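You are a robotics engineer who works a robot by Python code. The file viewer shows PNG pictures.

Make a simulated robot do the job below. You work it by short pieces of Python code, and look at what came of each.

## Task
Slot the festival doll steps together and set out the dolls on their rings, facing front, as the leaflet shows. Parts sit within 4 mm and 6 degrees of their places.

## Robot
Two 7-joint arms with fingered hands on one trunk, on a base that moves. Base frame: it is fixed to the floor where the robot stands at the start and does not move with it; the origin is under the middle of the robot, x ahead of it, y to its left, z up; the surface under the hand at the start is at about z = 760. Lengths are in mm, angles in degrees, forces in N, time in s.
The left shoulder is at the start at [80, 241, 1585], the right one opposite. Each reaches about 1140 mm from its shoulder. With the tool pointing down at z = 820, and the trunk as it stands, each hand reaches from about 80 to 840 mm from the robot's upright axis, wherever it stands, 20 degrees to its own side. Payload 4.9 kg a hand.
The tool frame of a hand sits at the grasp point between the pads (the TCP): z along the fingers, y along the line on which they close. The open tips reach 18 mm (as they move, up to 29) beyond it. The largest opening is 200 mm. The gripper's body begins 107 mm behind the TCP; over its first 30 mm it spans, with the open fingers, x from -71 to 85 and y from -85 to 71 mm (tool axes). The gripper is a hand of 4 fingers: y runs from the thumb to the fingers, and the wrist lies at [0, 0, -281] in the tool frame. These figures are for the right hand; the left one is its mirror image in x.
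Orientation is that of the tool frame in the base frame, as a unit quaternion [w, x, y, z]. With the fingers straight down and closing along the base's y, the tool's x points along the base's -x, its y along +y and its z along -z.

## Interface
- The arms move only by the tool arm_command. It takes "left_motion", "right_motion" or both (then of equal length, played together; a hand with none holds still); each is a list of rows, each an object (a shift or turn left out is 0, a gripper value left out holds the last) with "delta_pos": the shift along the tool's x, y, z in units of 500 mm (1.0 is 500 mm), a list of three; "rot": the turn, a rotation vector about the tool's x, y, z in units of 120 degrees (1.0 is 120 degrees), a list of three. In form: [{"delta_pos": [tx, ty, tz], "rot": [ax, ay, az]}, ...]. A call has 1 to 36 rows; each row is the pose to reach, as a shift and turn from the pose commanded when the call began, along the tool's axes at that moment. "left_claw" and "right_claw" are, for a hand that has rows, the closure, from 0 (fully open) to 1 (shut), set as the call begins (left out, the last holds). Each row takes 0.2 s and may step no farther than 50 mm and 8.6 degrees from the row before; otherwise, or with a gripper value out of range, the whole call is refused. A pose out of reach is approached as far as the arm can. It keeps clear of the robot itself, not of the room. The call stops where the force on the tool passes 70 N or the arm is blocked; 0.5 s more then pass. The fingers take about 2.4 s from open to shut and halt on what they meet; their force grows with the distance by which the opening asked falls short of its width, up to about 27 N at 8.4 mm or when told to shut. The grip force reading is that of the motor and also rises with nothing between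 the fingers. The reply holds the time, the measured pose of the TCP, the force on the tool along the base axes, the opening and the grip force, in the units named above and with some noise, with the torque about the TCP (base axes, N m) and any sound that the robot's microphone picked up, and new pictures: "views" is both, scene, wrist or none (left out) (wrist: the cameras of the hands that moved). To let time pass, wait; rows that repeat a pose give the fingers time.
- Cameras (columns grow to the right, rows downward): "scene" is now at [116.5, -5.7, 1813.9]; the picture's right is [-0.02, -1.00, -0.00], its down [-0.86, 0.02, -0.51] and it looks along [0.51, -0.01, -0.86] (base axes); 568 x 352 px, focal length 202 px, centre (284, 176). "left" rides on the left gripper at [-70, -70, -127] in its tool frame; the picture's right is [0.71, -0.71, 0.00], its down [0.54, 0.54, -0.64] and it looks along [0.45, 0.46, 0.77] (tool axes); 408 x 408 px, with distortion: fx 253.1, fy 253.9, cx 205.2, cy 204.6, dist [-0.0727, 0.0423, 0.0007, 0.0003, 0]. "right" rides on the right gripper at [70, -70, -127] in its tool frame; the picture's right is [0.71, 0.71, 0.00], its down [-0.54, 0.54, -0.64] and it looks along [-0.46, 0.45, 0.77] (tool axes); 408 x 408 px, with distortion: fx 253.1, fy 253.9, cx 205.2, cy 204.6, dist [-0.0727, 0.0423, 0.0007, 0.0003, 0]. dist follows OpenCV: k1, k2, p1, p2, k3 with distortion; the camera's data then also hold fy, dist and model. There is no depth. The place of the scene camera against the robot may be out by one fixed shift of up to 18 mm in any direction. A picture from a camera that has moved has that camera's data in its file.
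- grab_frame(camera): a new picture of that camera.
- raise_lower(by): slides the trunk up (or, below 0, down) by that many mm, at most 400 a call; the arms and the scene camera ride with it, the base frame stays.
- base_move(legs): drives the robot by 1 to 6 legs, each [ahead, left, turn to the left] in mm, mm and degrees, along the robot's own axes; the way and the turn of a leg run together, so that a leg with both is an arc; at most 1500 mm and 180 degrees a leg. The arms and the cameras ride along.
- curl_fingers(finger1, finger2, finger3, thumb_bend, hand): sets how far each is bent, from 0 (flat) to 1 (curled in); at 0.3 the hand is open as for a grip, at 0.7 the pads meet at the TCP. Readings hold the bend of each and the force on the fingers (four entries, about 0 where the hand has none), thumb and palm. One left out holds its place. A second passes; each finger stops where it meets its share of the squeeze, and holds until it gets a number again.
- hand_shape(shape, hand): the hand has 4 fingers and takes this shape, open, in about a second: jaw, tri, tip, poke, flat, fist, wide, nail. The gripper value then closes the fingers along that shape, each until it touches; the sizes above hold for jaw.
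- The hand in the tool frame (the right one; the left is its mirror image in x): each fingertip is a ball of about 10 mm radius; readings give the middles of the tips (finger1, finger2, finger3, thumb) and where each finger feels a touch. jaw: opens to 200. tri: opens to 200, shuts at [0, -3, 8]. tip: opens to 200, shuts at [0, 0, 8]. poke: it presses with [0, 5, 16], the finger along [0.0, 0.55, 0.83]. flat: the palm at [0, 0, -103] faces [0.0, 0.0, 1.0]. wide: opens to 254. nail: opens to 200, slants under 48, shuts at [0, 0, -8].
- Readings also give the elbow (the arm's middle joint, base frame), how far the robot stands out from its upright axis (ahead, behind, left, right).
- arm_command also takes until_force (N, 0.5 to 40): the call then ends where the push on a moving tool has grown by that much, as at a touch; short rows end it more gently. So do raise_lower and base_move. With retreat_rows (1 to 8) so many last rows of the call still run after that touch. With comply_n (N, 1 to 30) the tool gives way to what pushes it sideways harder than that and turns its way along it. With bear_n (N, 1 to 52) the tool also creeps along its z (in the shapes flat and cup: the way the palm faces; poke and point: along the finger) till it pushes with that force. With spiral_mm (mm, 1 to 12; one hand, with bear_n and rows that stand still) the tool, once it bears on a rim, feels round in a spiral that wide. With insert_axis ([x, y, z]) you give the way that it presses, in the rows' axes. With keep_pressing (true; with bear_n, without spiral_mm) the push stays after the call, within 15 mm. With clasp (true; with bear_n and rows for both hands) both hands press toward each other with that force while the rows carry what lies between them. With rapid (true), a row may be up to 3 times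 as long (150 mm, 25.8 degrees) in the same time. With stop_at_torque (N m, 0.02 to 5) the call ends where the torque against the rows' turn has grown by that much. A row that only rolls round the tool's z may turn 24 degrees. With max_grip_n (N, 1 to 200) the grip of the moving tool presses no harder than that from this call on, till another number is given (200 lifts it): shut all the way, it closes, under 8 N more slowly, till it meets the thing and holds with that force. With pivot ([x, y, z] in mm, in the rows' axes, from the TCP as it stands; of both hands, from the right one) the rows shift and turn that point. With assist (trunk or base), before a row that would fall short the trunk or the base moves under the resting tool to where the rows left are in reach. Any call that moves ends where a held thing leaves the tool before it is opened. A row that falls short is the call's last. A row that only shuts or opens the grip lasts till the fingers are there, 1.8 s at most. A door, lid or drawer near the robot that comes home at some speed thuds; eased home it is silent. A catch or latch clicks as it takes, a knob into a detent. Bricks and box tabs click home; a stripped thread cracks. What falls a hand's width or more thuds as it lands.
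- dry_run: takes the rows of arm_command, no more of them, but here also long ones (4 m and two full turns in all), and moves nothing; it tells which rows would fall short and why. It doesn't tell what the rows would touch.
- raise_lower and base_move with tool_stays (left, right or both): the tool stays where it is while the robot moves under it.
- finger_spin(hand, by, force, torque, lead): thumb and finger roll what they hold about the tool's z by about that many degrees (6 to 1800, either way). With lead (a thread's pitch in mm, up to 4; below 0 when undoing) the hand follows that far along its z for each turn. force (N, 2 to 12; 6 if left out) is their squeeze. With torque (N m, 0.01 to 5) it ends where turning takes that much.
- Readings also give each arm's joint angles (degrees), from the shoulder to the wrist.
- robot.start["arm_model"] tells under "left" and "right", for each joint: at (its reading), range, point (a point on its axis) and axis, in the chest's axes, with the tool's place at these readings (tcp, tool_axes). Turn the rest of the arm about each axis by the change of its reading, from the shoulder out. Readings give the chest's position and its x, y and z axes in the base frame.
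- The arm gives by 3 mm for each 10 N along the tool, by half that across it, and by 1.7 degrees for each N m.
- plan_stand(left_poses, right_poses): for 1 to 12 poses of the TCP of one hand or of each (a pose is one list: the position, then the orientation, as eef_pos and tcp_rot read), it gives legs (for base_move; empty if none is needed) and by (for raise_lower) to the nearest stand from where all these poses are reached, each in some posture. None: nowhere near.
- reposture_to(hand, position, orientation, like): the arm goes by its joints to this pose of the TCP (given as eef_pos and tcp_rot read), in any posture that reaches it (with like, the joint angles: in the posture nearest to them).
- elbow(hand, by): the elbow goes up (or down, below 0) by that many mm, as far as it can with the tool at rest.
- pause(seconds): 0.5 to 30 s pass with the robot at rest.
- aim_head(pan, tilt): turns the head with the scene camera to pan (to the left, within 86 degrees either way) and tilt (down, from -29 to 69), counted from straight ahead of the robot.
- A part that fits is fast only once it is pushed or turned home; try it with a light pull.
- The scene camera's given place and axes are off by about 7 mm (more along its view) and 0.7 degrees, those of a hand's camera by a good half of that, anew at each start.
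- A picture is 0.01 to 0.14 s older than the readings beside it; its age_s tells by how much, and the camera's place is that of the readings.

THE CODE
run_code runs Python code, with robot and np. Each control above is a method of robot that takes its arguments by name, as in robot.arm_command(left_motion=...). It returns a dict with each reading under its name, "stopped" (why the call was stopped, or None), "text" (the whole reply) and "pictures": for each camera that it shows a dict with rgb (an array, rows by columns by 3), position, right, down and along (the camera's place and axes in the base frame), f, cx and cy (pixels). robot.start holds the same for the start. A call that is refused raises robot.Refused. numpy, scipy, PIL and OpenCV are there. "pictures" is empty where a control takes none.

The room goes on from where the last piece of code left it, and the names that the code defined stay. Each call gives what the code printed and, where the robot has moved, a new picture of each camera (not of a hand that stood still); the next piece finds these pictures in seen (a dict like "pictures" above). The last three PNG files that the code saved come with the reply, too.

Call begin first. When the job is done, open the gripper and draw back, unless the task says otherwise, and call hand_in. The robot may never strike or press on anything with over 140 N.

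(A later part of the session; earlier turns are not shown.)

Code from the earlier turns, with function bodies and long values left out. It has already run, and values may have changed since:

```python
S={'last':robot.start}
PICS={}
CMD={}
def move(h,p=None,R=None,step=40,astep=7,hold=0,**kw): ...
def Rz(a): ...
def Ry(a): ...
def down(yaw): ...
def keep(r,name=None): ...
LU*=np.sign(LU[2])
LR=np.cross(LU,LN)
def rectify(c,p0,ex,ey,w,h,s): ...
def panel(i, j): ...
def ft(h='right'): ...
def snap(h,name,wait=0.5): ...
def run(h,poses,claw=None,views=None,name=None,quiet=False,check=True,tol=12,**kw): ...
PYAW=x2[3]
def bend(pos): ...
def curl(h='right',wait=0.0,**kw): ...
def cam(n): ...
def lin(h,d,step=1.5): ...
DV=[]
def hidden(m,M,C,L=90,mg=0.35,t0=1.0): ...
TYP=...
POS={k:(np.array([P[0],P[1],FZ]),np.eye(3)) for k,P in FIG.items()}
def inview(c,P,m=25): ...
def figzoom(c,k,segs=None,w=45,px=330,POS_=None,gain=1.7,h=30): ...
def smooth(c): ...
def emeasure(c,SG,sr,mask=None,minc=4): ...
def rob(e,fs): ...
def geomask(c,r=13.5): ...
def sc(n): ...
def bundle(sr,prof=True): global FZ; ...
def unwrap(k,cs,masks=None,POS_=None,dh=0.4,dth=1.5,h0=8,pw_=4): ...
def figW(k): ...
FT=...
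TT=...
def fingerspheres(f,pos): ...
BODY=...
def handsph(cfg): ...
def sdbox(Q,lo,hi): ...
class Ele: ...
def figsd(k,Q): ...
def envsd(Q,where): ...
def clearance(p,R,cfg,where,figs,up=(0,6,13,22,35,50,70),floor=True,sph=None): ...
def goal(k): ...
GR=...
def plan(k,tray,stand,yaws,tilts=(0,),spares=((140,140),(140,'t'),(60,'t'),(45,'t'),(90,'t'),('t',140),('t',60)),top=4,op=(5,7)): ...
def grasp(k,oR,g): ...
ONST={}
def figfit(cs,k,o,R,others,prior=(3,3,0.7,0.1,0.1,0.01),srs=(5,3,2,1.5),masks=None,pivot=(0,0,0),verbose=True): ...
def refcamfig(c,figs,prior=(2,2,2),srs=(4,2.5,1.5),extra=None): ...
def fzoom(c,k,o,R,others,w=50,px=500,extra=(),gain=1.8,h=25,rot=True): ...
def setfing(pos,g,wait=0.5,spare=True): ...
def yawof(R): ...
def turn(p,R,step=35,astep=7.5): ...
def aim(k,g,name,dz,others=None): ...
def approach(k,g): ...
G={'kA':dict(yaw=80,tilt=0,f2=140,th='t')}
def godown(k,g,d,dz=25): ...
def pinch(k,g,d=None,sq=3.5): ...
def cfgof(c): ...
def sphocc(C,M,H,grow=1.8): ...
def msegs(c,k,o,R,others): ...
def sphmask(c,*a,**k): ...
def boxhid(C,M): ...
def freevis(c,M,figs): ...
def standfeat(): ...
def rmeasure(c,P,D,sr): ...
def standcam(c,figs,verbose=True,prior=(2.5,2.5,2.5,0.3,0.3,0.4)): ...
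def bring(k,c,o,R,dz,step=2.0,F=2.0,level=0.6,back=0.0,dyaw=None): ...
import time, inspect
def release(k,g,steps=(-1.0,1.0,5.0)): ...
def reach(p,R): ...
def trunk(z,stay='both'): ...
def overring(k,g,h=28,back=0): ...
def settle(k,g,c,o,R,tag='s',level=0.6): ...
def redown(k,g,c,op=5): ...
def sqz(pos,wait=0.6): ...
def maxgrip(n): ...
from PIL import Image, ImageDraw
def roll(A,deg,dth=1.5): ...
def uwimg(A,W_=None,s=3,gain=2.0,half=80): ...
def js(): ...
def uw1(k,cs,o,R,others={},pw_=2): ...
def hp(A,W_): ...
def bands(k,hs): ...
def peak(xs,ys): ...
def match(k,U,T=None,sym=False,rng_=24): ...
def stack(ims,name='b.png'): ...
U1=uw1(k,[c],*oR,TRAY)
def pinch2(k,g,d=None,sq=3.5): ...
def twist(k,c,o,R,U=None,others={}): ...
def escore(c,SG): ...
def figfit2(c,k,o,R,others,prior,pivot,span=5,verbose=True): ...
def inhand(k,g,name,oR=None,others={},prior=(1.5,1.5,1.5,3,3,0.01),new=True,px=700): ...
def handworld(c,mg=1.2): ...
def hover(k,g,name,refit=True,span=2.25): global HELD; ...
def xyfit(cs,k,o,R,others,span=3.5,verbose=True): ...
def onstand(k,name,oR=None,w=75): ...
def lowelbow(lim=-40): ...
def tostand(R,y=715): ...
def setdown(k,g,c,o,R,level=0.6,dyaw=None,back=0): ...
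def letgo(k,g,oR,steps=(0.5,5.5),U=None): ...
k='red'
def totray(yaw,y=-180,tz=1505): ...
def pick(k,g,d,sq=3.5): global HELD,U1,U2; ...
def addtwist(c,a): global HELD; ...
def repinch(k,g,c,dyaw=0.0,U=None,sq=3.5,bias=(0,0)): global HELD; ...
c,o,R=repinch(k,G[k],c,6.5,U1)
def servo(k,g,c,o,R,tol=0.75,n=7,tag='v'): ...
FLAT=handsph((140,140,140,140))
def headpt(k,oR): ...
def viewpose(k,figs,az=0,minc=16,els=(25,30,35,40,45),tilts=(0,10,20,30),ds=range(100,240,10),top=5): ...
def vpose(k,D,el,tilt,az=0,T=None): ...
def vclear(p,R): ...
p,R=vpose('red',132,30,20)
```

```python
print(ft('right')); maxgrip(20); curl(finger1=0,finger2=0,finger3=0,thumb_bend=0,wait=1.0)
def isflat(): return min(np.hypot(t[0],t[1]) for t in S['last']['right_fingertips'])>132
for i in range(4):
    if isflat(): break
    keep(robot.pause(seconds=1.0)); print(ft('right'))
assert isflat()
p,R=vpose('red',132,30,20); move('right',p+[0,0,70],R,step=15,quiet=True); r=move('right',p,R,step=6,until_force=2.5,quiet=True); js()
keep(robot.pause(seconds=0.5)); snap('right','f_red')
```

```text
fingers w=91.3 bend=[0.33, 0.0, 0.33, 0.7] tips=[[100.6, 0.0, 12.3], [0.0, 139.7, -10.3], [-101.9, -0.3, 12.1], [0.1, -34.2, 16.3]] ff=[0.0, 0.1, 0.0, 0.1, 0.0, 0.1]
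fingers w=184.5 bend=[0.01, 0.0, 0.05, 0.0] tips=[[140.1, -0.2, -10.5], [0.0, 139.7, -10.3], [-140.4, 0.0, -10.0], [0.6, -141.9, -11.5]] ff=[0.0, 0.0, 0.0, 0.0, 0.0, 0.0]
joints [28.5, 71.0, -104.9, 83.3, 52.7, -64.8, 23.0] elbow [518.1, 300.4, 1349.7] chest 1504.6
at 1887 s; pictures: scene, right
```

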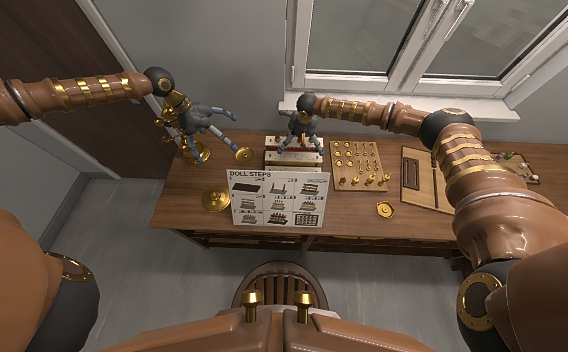

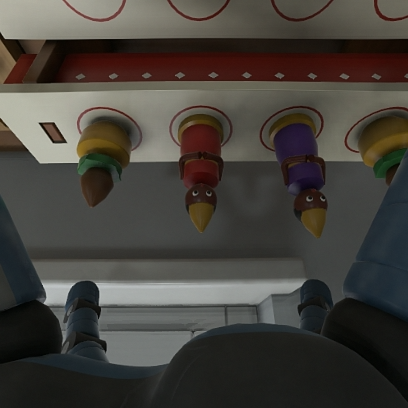

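```python
def frontfit(k,names):
    cs=[standcam(cam(n),ONST,verbose=False) for n in names]; go,gR=goal(k); o,R=xyfit(cs,k,ONST[k][0],gR,ONST,span=2)
    U=uw1(k,cs,o,gR,{j:v for j,v in ONST.items() if j!=k}); print(k,'off',(Rz(-PYAW)@(o-go)).round(1),'cam az',[round(float(np.degrees(np.arctan2(*(gR.T@(c['position']-o))[[1,0]]))),1) for c in cs],'sym',match(k,U,sym=True),'tpl',match(k,U))
    return U,fzoom(cs[0],k,o,gR,ONST,w=45,px=600,extra=cs[0]['rings'],gain=2.0,h=32)
snap('right','f_red2')
p,R=vpose('purple',132,30,20); move('right',p,R,step=6,until_force=2.5,quiet=True); keep(robot.pause(seconds=0.5)); snap('right','f_purple'); snap('right','f_purple2')
Ur,ir=frontfit('red',['f_red','f_red2']); Up,ip=frontfit('purple',['f_purple','f_purple2'])
stack([uwimg(Up[0],s=4,gain=2.6),uwimg(Ur[0],s=4,gain=2.6)]); stack([ip,ir],'a.png')
```

```text
red fit [0.31, 0.24, -0.01, 0.0, -0.0, 0.0] n [143, 143] med 0.18
red off [ 0.3 -0.2 -0. ] cam az [-0.0, -0.0] sym {'eyes': (-3.2, 0.85), 'arms': (-4.4, 0.58)} tpl {'eyes': (-1.9, 0.71), 'arms': (-5.2, 0.37)}
purple fit [0.02, 0.08, -0.02, 0.0, -0.0, -0.0] n [145, 146] med 0.17
purple off [-0.3  0.  -0. ] cam az [-0.4, -0.4] sym {'eyes': (0.6, 0.9), 'arms': (-0.5, 0.51)} tpl {'eyes': (2.2, 0.68), 'arms': (-0.2, 0.41)}
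at 1892 s; pictures: scene, right, b.png, a.png
```

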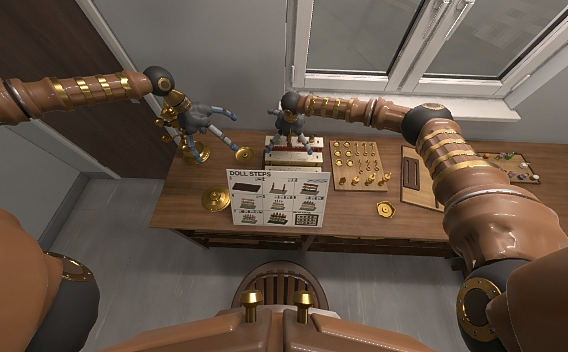

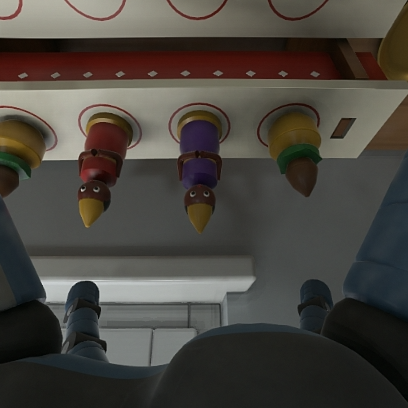

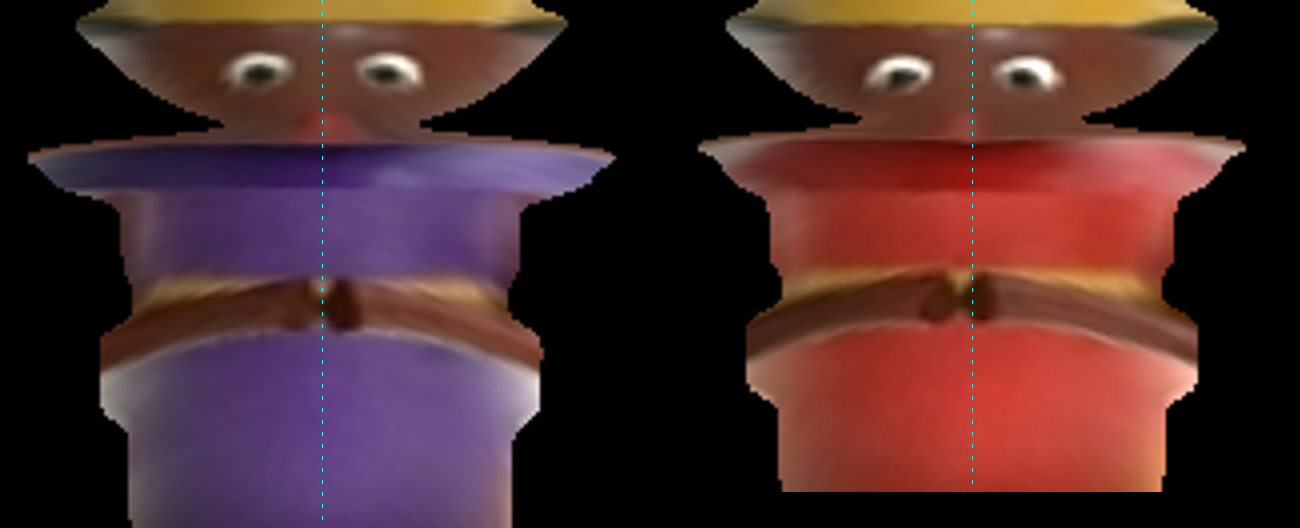

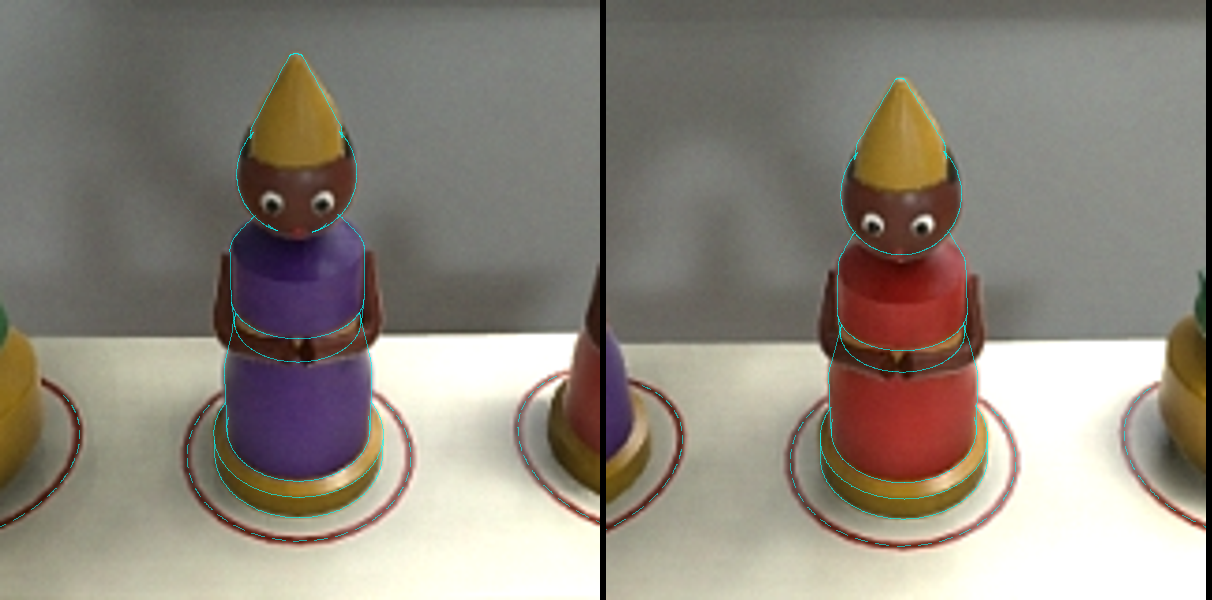

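```python
ims=[]
for kk,ns in (('kA',['f_purple','kA_k']),('kB',['f_red','kB_r2'])):
    cs=[standcam(cam(n),ONST,verbose=False) for n in ns]; go,gR=goal(kk); o,R=xyfit(cs,kk,ONST[kk][0],gR,ONST,span=2); print(kk,(Rz(-PYAW)@(o-go)).round(1)); ims.append(fzoom(cs[0],kk,o,gR,ONST,w=45,px=600,extra=cs[0]['rings'],gain=2.0,h=22))
stack(ims,'b.png')
def toPinch(pos=24):
    maxgrip(20); curl(finger1=bend(70),finger3=bend(70),finger2=0,wait=0.5); curl(thumb_bend=1.0,wait=1.2)
    for i in range(4):
        if S['last']['right_fingertips'][3][2]<-44: break
        keep(robot.pause(seconds=0.8))
    curl(finger1=bend(pos),finger3=bend(pos),wait=0.8); sqz(pos,0.5)
run('right',lin('right',[0,0,70],8),until_force=3,quiet=True); p,R=CMD['right']; move('right',[p[0]-30,p[1],1110],R,step=15,quiet=True)
k='red'; G[k]['yaw']=138; p,R=grasp(k,ONST[k],G[k]); move('right',[p[0]-20,p[1],1110],R,step=15,astep=5,quiet=True)
toPinch(23); move('right',p+[0,0,46],R,step=12,until_force=3,quiet=True); c=onstand(k,'tmp')
```

```text
kA fit [-0.12, -0.21, -0.01, 0.0, -0.0, 0.0] n [70, 43] med 0.3
kA [-2.1  0.4 -0. ]
kB fit [-0.28, -0.41, 0.01, 0.0, 0.0, 0.0] n [49, 73] med 0.34
kB [ 0.  -1.1  0. ]
fingers w=154.2 bend=[0.38, 0.0, 0.38, 0.01] tips=[[89.1, 0.5, 11.5], [0.0, 139.7, -10.3], [-88.0, 0.2, 11.9], [0.6, -141.9, -11.5]] ff=[0.0, 0.0, 0.1, 0.1, 0.0, 0.1]
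fingers w=56.5 bend=[0.46, 0.0, 0.46, 0.67] tips=[[70.4, -0.2, 8.3], [0.0, 139.7, -10.3], [-70.9, 0.5, 8.1], [-0.5, -2.0, -6.8]] ff=[0.0, 0.0, 0.1, 0.1, 0.0, 0.1]
fingers w=56.4 bend=[0.63, 0.0, 0.63, 1.0] tips=[[26.7, -0.2, 8.1], [0.0, 139.7, -10.3], [-26.2, 0.2, 9.1], [-0.6, 33.8, -50.0]] ff=[0.1, 0.1, 0.1, 0.0, 0.1, 0.0]
pos 23 0.0 0.0 [-0.06, -0.04, -0.35] [25.0, -0.8, 8.7] [-25.6, -0.1, 7.2] None
red fit [0.06, 0.01, 0.0, -0.0, 0.0, 0.0] n [128] med 0.2
red stands off [0.  0.1 0. ] turn [-0.0, 0.0, 0.0]
at 1913 s; pictures: scene, right, b.png, a.png
```

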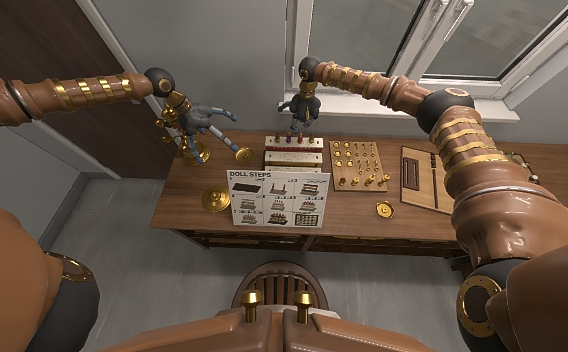

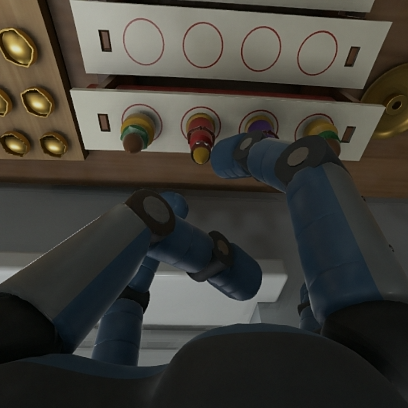

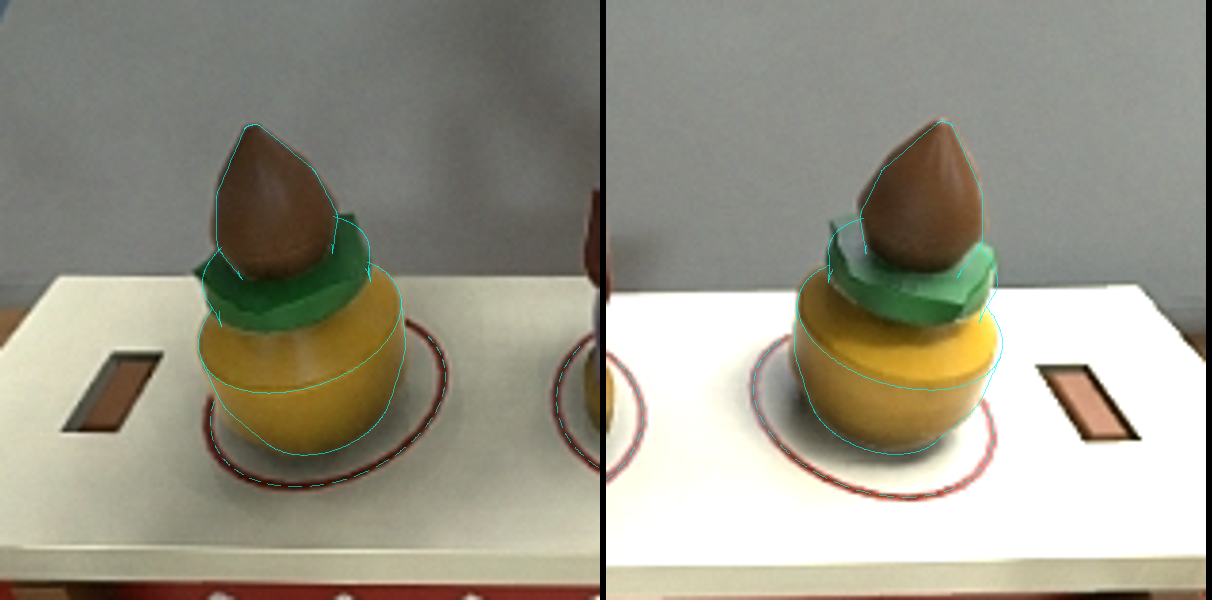

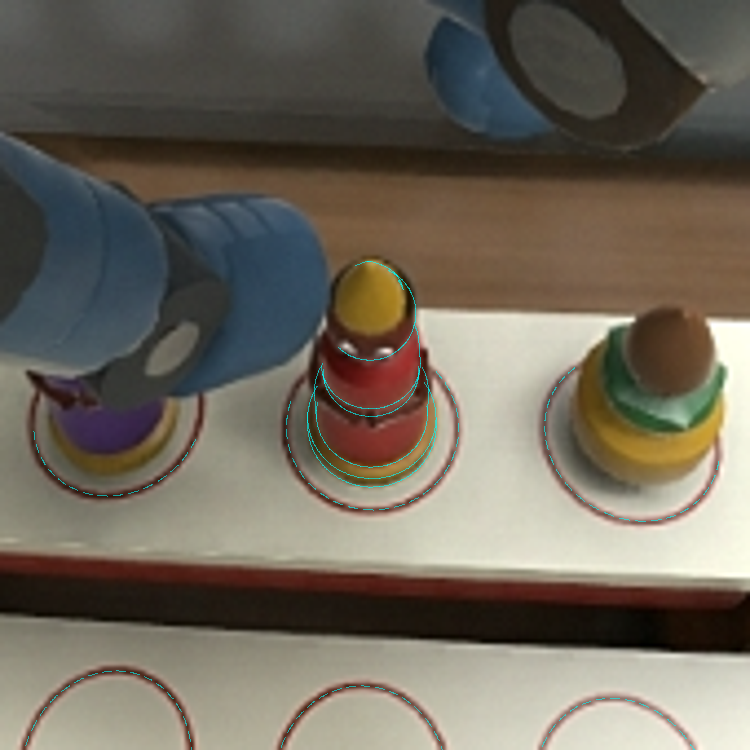

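```python
c,o,R=repinch(k,G[k],c,3.5,U1)
e=o-goal(k)[0]
if np.hypot(*e[:2])<1.2 and e[2]<1.0: c=letgo(k,G[k],(o,goal(k)[1]),U=U1)
```

```text
red fit [0.1, 0.05, 0.0, -0.0, 0.0, -0.0] n [122] med 0.19
red stands off [0.1 0.1 0. ] turn [-0.0, 0.0, -0.0]
red fit [-0.03, 0.1, 0.0, -0.0, 0.0, -0.0] n [119] med 0.2
red stands off [0.1 0.2 0. ] turn [-0.0, 0.0, -0.0]
off [-0.2 -1.2  0.1]
red fit [-0.06, 0.02, 0.0, -0.0, 0.0, -0.0] n [111] med 0.21
red stands off [0.1 0.3 0. ] turn [-0.0, 0.0, -0.0]
off [0.  0.1 0.1]
pos 18.9 0.0 0.1 [-0.08, 0.28, 0.15] [19.2, -1.3, 8.7] [-20.3, 0.0, 7.7] None
pos 13.9 2.5 2.2 [0.33, 0.21, 1.05] [16.5, 0.4, 9.7] [-16.5, -1.0, 9.2] [[8.2, 0.2, 10.0], None, [-9.4, 0.1, 9.7], None]
base off [ 0.9 -1.5  2.3] turn [-2.09, -1.31, -0.02] [2.0, 2.0] [0.19, -0.17, -0.46] [16.2, -0.2, 10.0] [-16.5, -1.0, 9.2]
facing vs template {'eyes': (-1.9, 0.71), 'arms': (-6.1, 0.28)} vs before {'eyes': (-2.7, 0.75), 'arms': (-3.4, 0.48)}
base off [0.8 0.7 2.6] turn [-1.31, -0.97, 3.37] [2.0, 1.9] [0.02, -0.15, 0.23] [16.2, -0.2, 10.0] [-16.5, -1.0, 9.2]
base off [ 0.5 -0.3  1. ] turn [-1.12, -0.81, 3.38] [2.1, 2.2] [0.13, -0.4, 0.3] [16.2, -0.2, 10.0] [-16.5, -1.0, 9.2]
base off [-0.3  0.6  0.1] turn [-0.33, 0.4, 3.38] [2.0, 1.9] [0.12, -0.24, 1.89] [16.2, -0.2, 10.0] [-16.9, 0.1, 8.9]
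pos 17.9 0.0 0.0 [-0.33, 0.21, 0.58] [20.7, -0.7, 8.7] [-18.6, 0.4, 9.1] None
pos 22.9 0.0 0.0 [-0.13, 0.03, -0.08] [25.2, -0.1, 8.1] [-24.7, 0.3, 8.8] None
red fit [0.08, -0.16, 0.0, -0.0, 0.0, 0.0] n [116] med 0.21
red stands off [-0.3  1.   0. ] turn [-0.0, 0.0, 0.0]
facing vs template {'eyes': (0.2, 0.86), 'arms': (-5.0, 0.15)} vs before {'eyes': (-0.7, 0.91), 'arms': (-1.2, 0.62)}
red fit [0.03, -0.0, 0.01, -0.0, 0.0, -0.0] n [127] med 0.22
red stands off [-0.2  1.   0. ] turn [-0.0, 0.0, -0.0]
facing {'eyes': (1.2, 0.92), 'arms': (-3.4, 0.16)}
red fit [-0.01, -0.13, 0.0, -0.0, 0.0, -0.0] n [140] med 0.25
red stands off [-0.2  0.8  0. ] turn [-0.0, 0.0, -0.0]
at 1942 s; pictures: scene, right, b.png, a.png
```

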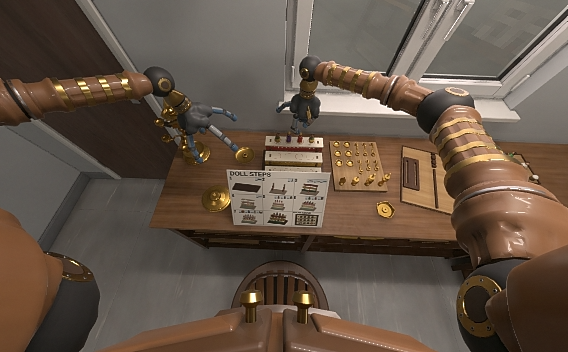

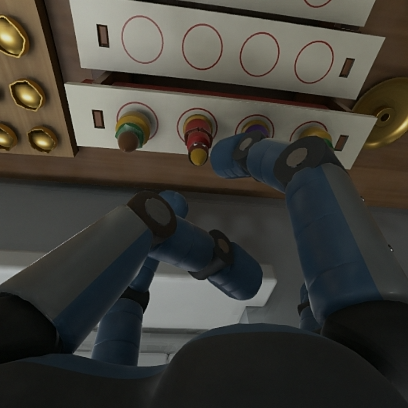

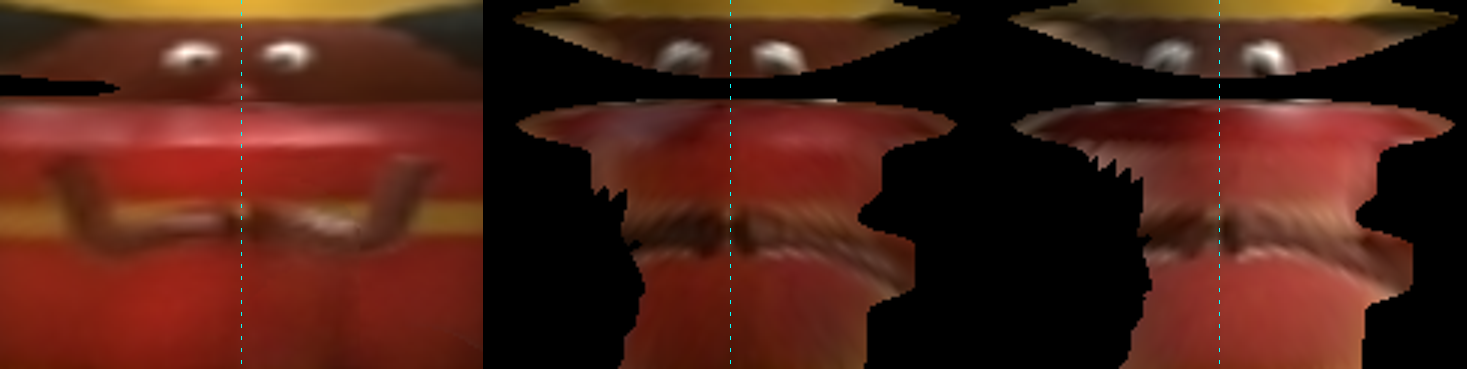

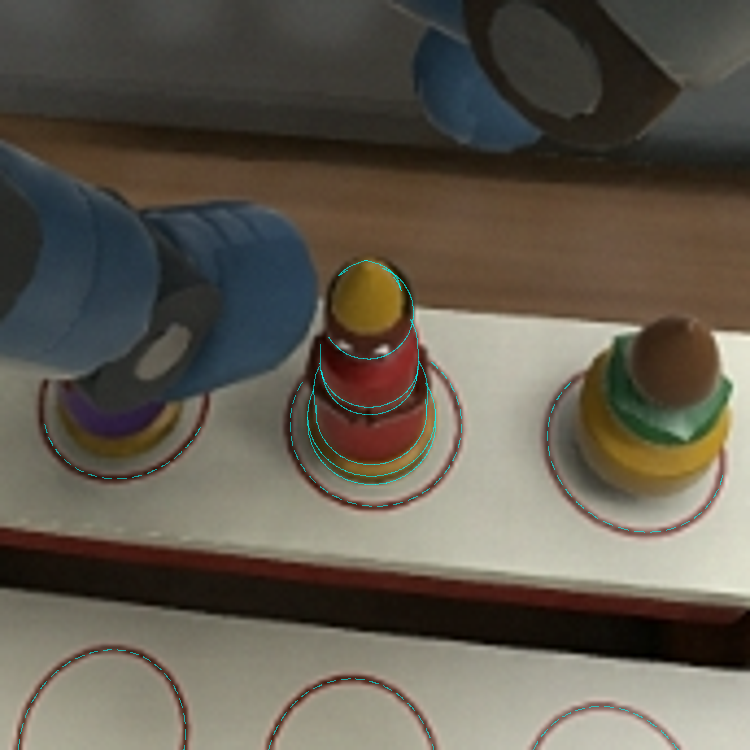

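```python
W_=Image.new('RGB',(1800,1200))
for n,(i,j) in enumerate([(1,1),(1,2),(2,0),(2,2)]):
    a=rectify(PICS[f'pan{i}{j}_left'],panel(i,j),LR,-LU,150,100,6); W_.paste(Image.fromarray(np.clip(a*1.4,0,255).astype(np.uint8)),((n%2)*900,(n//2)*600))
W_.save('a.png')
```

```text
at 1942 s; pictures: a.png
```

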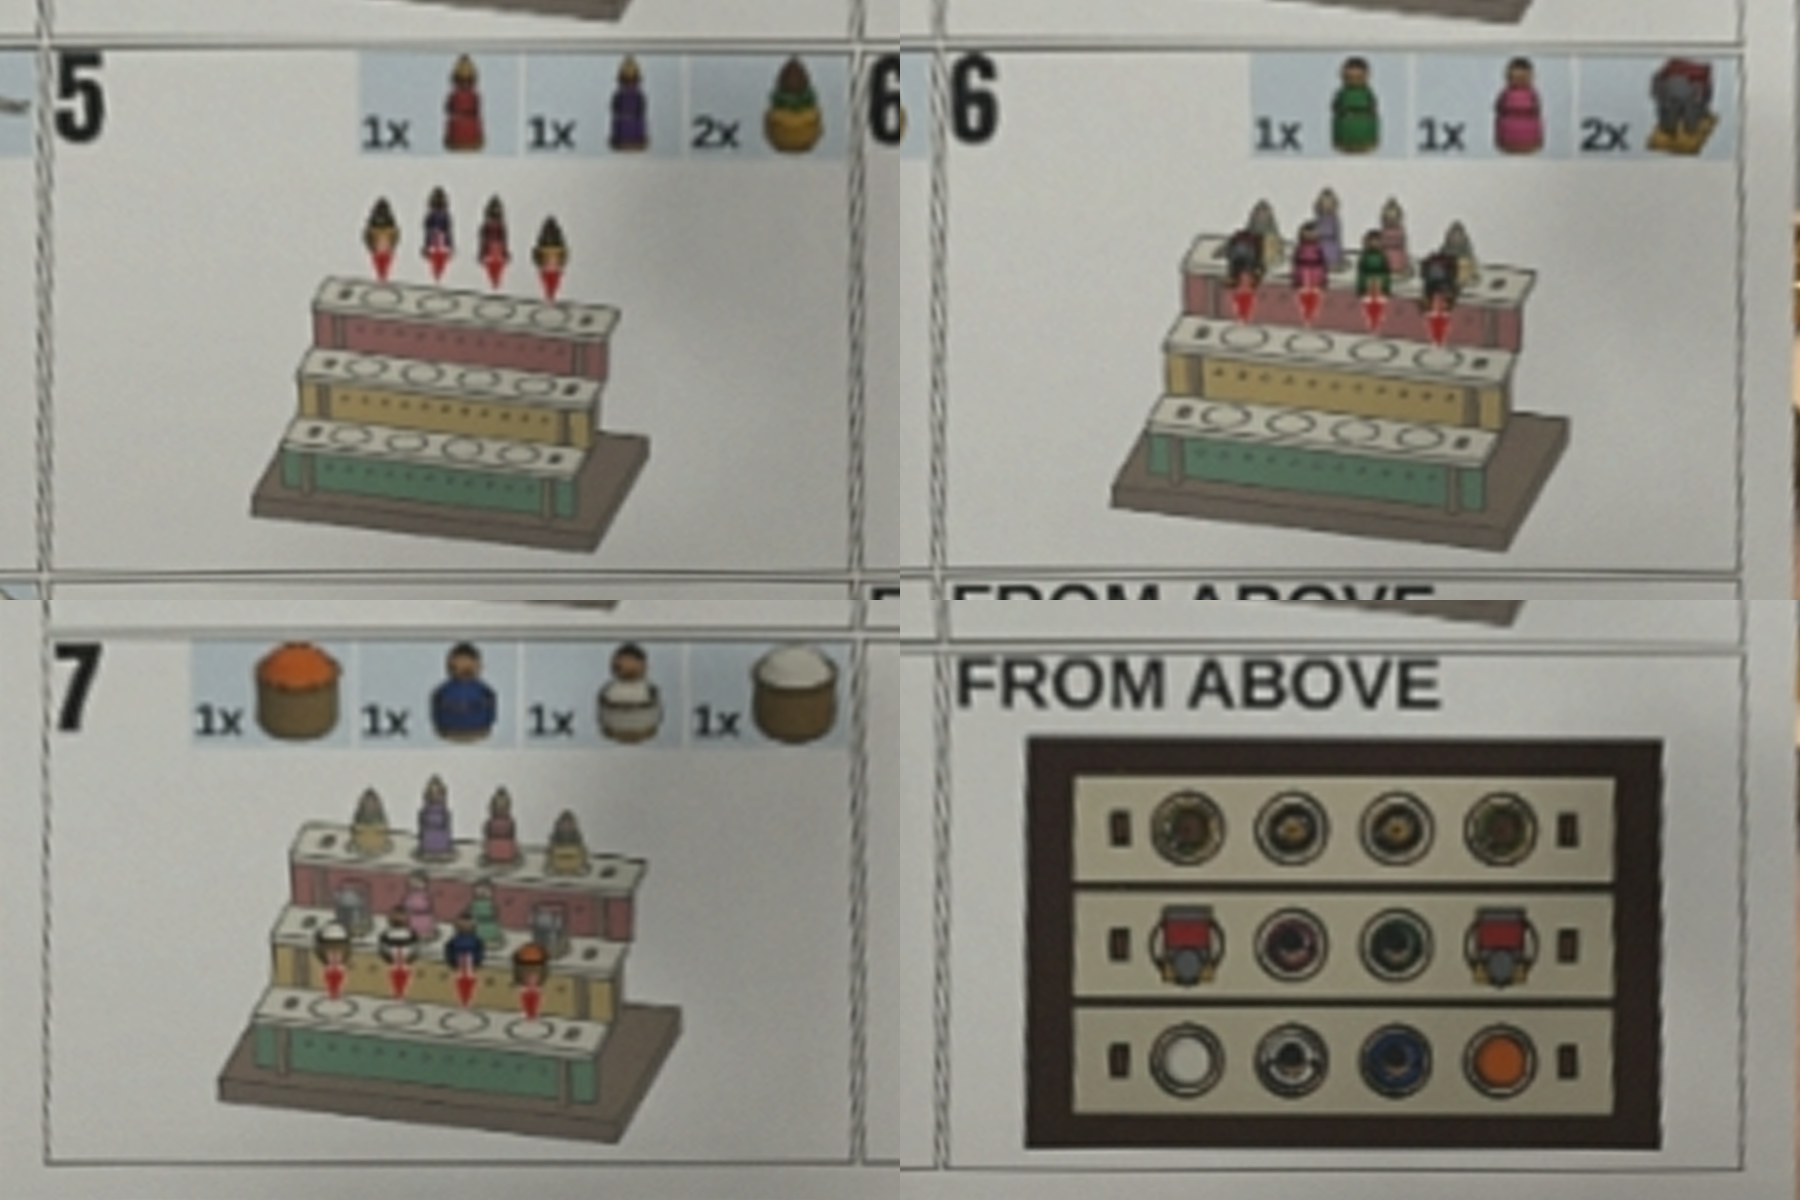

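```python
k='kA'
def standplan(k,yaws,tilts=(0,),spares=((140,'t'),),op=7,top=6,figs=None,at=None):
    r=GR[TYP[k]][1]+9; out=[]; figs=figs or ONST
    for f2,th in spares:
        H=handsph((r+op,f2,r+op,th))
        for yaw in yaws:
            for tilt in tilts:
                g=dict(yaw=yaw,tilt=tilt,f2=f2,th=th)
                if at is not None: g['at']=at
                b=clearance(*grasp(k,goal(k),g),None,'stand',{j:v for j,v in figs.items() if j!=k},sph=H); kb=min(b,key=b.get); out.append((round(b[kb],1),kb,g))
    out.sort(key=lambda x:-x[0]); return out[:top]
for x in standplan(k,range(-60,70,10)): print(x)
G[k]=dict(yaw=10,tilt=0,f2=140,th='t'); print(standplan(k,[10]))
p,R=grasp(k,ONST[k],G[k]); pc=CMD['right'][0]; move('right',[pc[0],pc[1],1070],step=15,quiet=True); move('right',[p[0],p[1],1070],R,step=20,astep=5,quiet=True)
move('right',p+[0,0,46],R,step=10,until_force=3,quiet=True); c=onstand(k,'tmp')
```

```text
(25.3, 'purple', {'yaw': -30, 'tilt': 0, 'f2': 140, 'th': 't'})
(25.0, 'purple', {'yaw': 30, 'tilt': 0, 'f2': 140, 'th': 't'})
(24.3, 'purple', {'yaw': 20, 'tilt': 0, 'f2': 140, 'th': 't'})
(24.1, 'purple', {'yaw': -20, 'tilt': 0, 'f2': 140, 'th': 't'})
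(22.4, 'purple', {'yaw': 10, 'tilt': 0, 'f2': 140, 'th': 't'})
(22.3, 'purple', {'yaw': -10, 'tilt': 0, 'f2': 140, 'th': 't'})
[(22.4, 'purple', {'yaw': 10, 'tilt': 0, 'f2': 140, 'th': 't'})]
kA fit [0.03, -0.29, -0.0, -0.0, 0.0, 0.0] n [56] med 0.32
kA stands off [-2.   0.4 -0. ] turn [-0.0, 0.0, 0.1]
at 1949 s; pictures: scene, right, a.png
```

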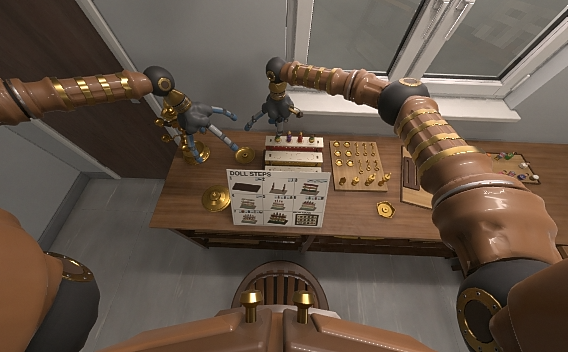

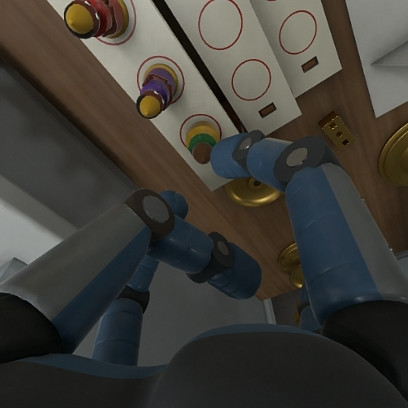

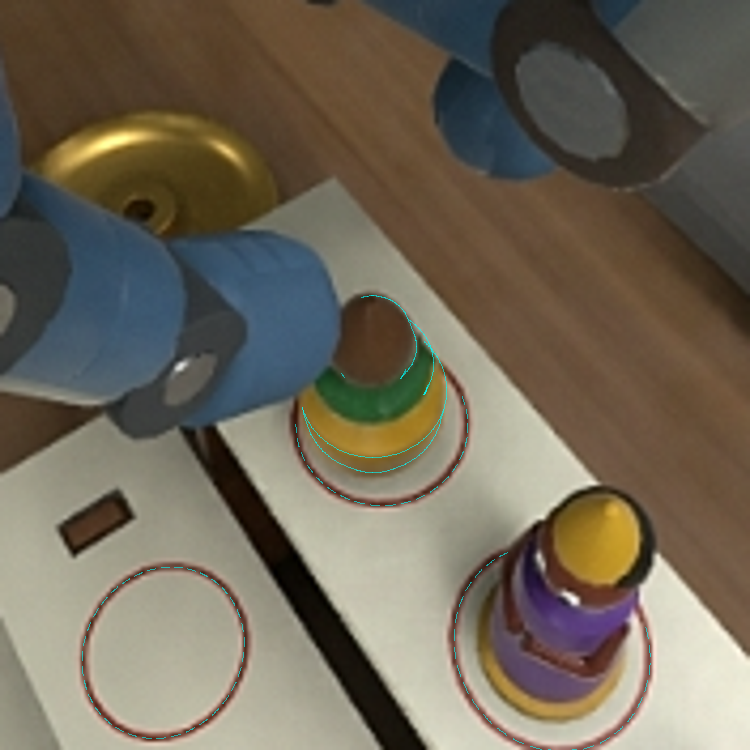

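```python
c,o,R=repinch(k,G[k],c,0.0)
e=o-goal(k)[0]
if np.hypot(*e[:2])<1.2 and e[2]<1.0: c=letgo(k,G[k],(o,goal(k)[1]))
```

```text
kA fit [-0.3, -0.16, 0.0, -0.0, 0.0, 0.0] n [60] med 0.37
kA stands off [-2.3  0.2  0. ] turn [-0.0, 0.0, 0.1]
kA fit [-0.07, -0.27, 0.0, -0.0, 0.0, -0.0] n [61] med 0.28
kA stands off [-2.3 -0.1  0. ] turn [-0.0, 0.0, 0.1]
off [-1.9 -1.1 -0.4]
kA fit [-0.07, 0.09, 0.0, -0.0, 0.0, -0.0] n [63] med 0.33
kA stands off [-2.4  0.   0. ] turn [-0.0, 0.0, 0.1]
off [ 0.7 -0.3 -0.3]
pos 18.6 0.0 0.0 [0.13, -0.28, 0.01] [20.7, -0.9, 8.4] [-18.9, 0.7, 7.8] None
pos 13.6 2.3 2.3 [0.07, 0.07, 1.3] [17.4, 0.3, 8.9] [-16.8, 0.3, 9.0] [[9.7, 0.2, 10.9], None, [-8.4, 1.1, 11.3], None]
base off [-2.8 -2.4  2.8] turn [-1.27, 1.21, 0.1] [1.8, 1.6] [0.18, -0.11, -0.17] [17.1, -1.3, 9.0] [-17.4, 0.0, 10.5]
base off [0.1 0.2 1.1] turn [0.18, 1.06, 0.12] [1.7, 1.7] [0.23, 0.26, 0.32] [17.1, -1.3, 9.0] [-17.4, 0.0, 10.5]
right t=1967.5 p=[831.2 736.7 970.5] err=[ 0.4 -1.2  0.2] aerr=[ 0.2 -0.1 -0.3] F=[0.7, -1.4, 0.9] T=[-0.01, -0.02, 0.03] w=54.4 ff=2.4 stop=stopped in row 2 (right hand): the force on the tool changed by as much as was asked; the commanded pose now lies on the row's line, as far along as the tool got
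base off [ 0.7 -0.2  0.7] turn [-0.81, -0.36, 0.13] [2.2, 2.0] [-0.6, -0.43, 0.93] [15.7, -1.4, 9.2] [-16.6, -0.2, 9.5]
pos 17.6 0.1 0.0 [0.36, 0.3, 0.37] [17.9, -0.7, 8.9] [-19.0, 0.6, 8.5] None
pos 22.6 0.1 0.0 [0.45, -0.01, -0.15] [22.4, -0.3, 7.7] [-22.3, -0.1, 7.7] None
kA fit [-0.26, -0.06, 0.0, -0.0, 0.0, -0.0] n [57] med 0.29
kA stands off [0.4 0.8 0. ] turn [-0.0, 0.0, -0.0]
kA fit [0.11, -0.31, 0.0, -0.0, 0.0, -0.0] n [70] med 0.37
kA stands off [0.5 1.  0. ] turn [-0.0, 0.0, -0.0]
at 1977 s; pictures: scene, a.png
```

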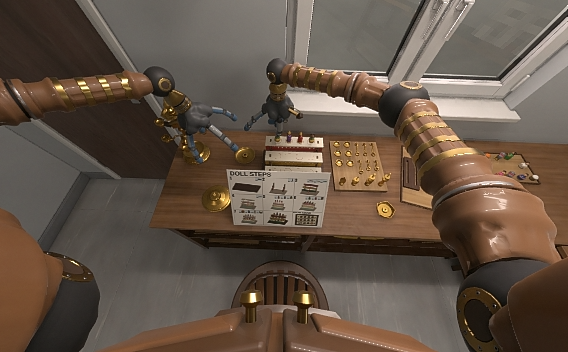

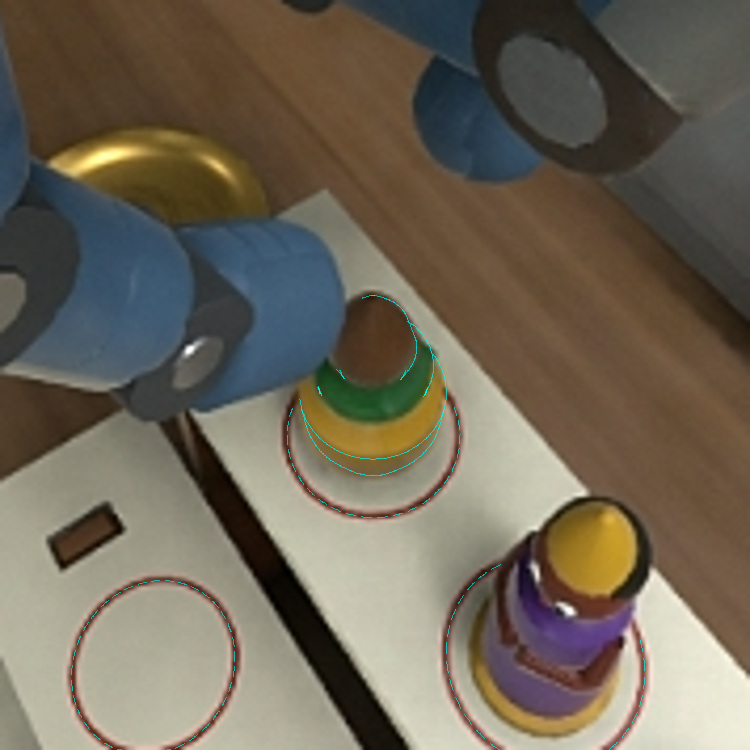

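```python
EP=dict(L=20.,W=12.5,H=4.,hx=11.5,hz=31.,hr=8.5,ex=9.5,ey=14.,ez1=37.,ez0=22.,et=0.8,b0=-11.,b1=0.,bz=34.,by=12.,bodyy=10.5,bodyx=-18.,bodyz=33.,rr=4.)
def polyseg(P,step=2.0,closed=False):
    P=np.array(P,float); P=np.r_[P,P[:1]] if closed else P; out=[]
    for a,b in zip(P[:-1],P[1:]):
        n=max(1,int(round(np.linalg.norm(b-a)/step))); t=np.linspace(0,1,n+1)[:,None]; Q=a+(b-a)*t; out+=list(zip(Q[:-1],Q[1:]))
    return np.array(out)
def elesegs(s,C,P=None,vis=True):
    P=P or EP; L,W,H=P['L'],P['W'],P['H']; out=[polyseg([[L,W,H],[-L,W,H],[-L,-W,H],[L,-W,H]],closed=True)]
    for sg in (-1,1):
        if C[1]*sg>W+8: out.append(polyseg([[L,sg*W,0],[-L,sg*W,0]]))
        if C[0]*sg>L+8: out.append(polyseg([[sg*L,W,0],[sg*L,-W,0]]))
    h=np.array([P['hx'],0,P['hz']]); v=C-h; D=np.linalg.norm(v); v=v/D; a=np.cross(v,[0,0,1]); a/=np.linalg.norm(a); b=np.cross(v,a); r=P['hr']; t=np.radians(np.arange(0,361,15))[:,None]
    Q=h+v*r*r/D+r*np.sqrt(1-(r/D)**2)*(a*np.cos(t)+b*np.sin(t)); hs=np.stack([Q[:-1],Q[1:]],1); m=hs.mean(1); hs=hs[(np.abs(m[:,0]-P['ex'])>2.5)|(np.abs(m[:,1])<5)]; out.append(hs)
    for sg in (-1,1):
        for dx in (-1,1): out.append(polyseg([[P['ex']+dx*P['et'],sg*8.5,P['ez1']],[P['ex']+dx*P['et'],sg*P['ey'],P['ez1']]]))
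    for x in (P['b0'],P['b1']):
        far=(C[0]-x)*(1 if x==P['b1'] else -1)<0
        out.append(polyseg([[x,-7,P['bz']-(0 if far else 1.0)],[x,7,P['bz']-(0 if far else 1.0)]]))
    SG=np.concatenate(out)
    return SG[~hidden(s,SG.mean(1),C,L=60,mg=0.6,t0=1.5)] if vis else SG
Ele.segs=elesegs
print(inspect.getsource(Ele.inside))
TR0={**{j:POS[j] for j in POS}}
def cands(k,names,n=6):
    out=[]
    for nm in names:
        c=cam(nm); o=POS[k][0]+[0,0,20]
        if inview(c,o,25) and not sphocc(c['position'],o[None]+[[0,0,0],[15,0,0],[-15,0,0],[0,15,0],[0,-15,0]],handworld(c)).any(): out.append((np.linalg.norm(c['position']-o),nm))
    return [x[1] for x in sorted(out)[:n]]
names=DV+['purple_a','purple_b','red_a','red_b','kB_a','kB_b']
W_=Image.new('RGB',(1800,1350))
n=0
for kk in ('eA','eB'):
    L_=cands(kk,names); print(kk,L_)
    for nm in L_:
        c=cam(nm); im=fzoom(c,kk,*POS[kk],{},w=36,px=450,h=18); W_.paste(im,((n%4)*450,(n//4)*450)); n+=1
W_.save('a.png')
```

```text
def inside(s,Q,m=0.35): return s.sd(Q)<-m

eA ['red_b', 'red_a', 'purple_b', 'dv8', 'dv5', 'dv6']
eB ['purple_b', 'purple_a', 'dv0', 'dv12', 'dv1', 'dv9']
at 1977 s; pictures: a.png
```

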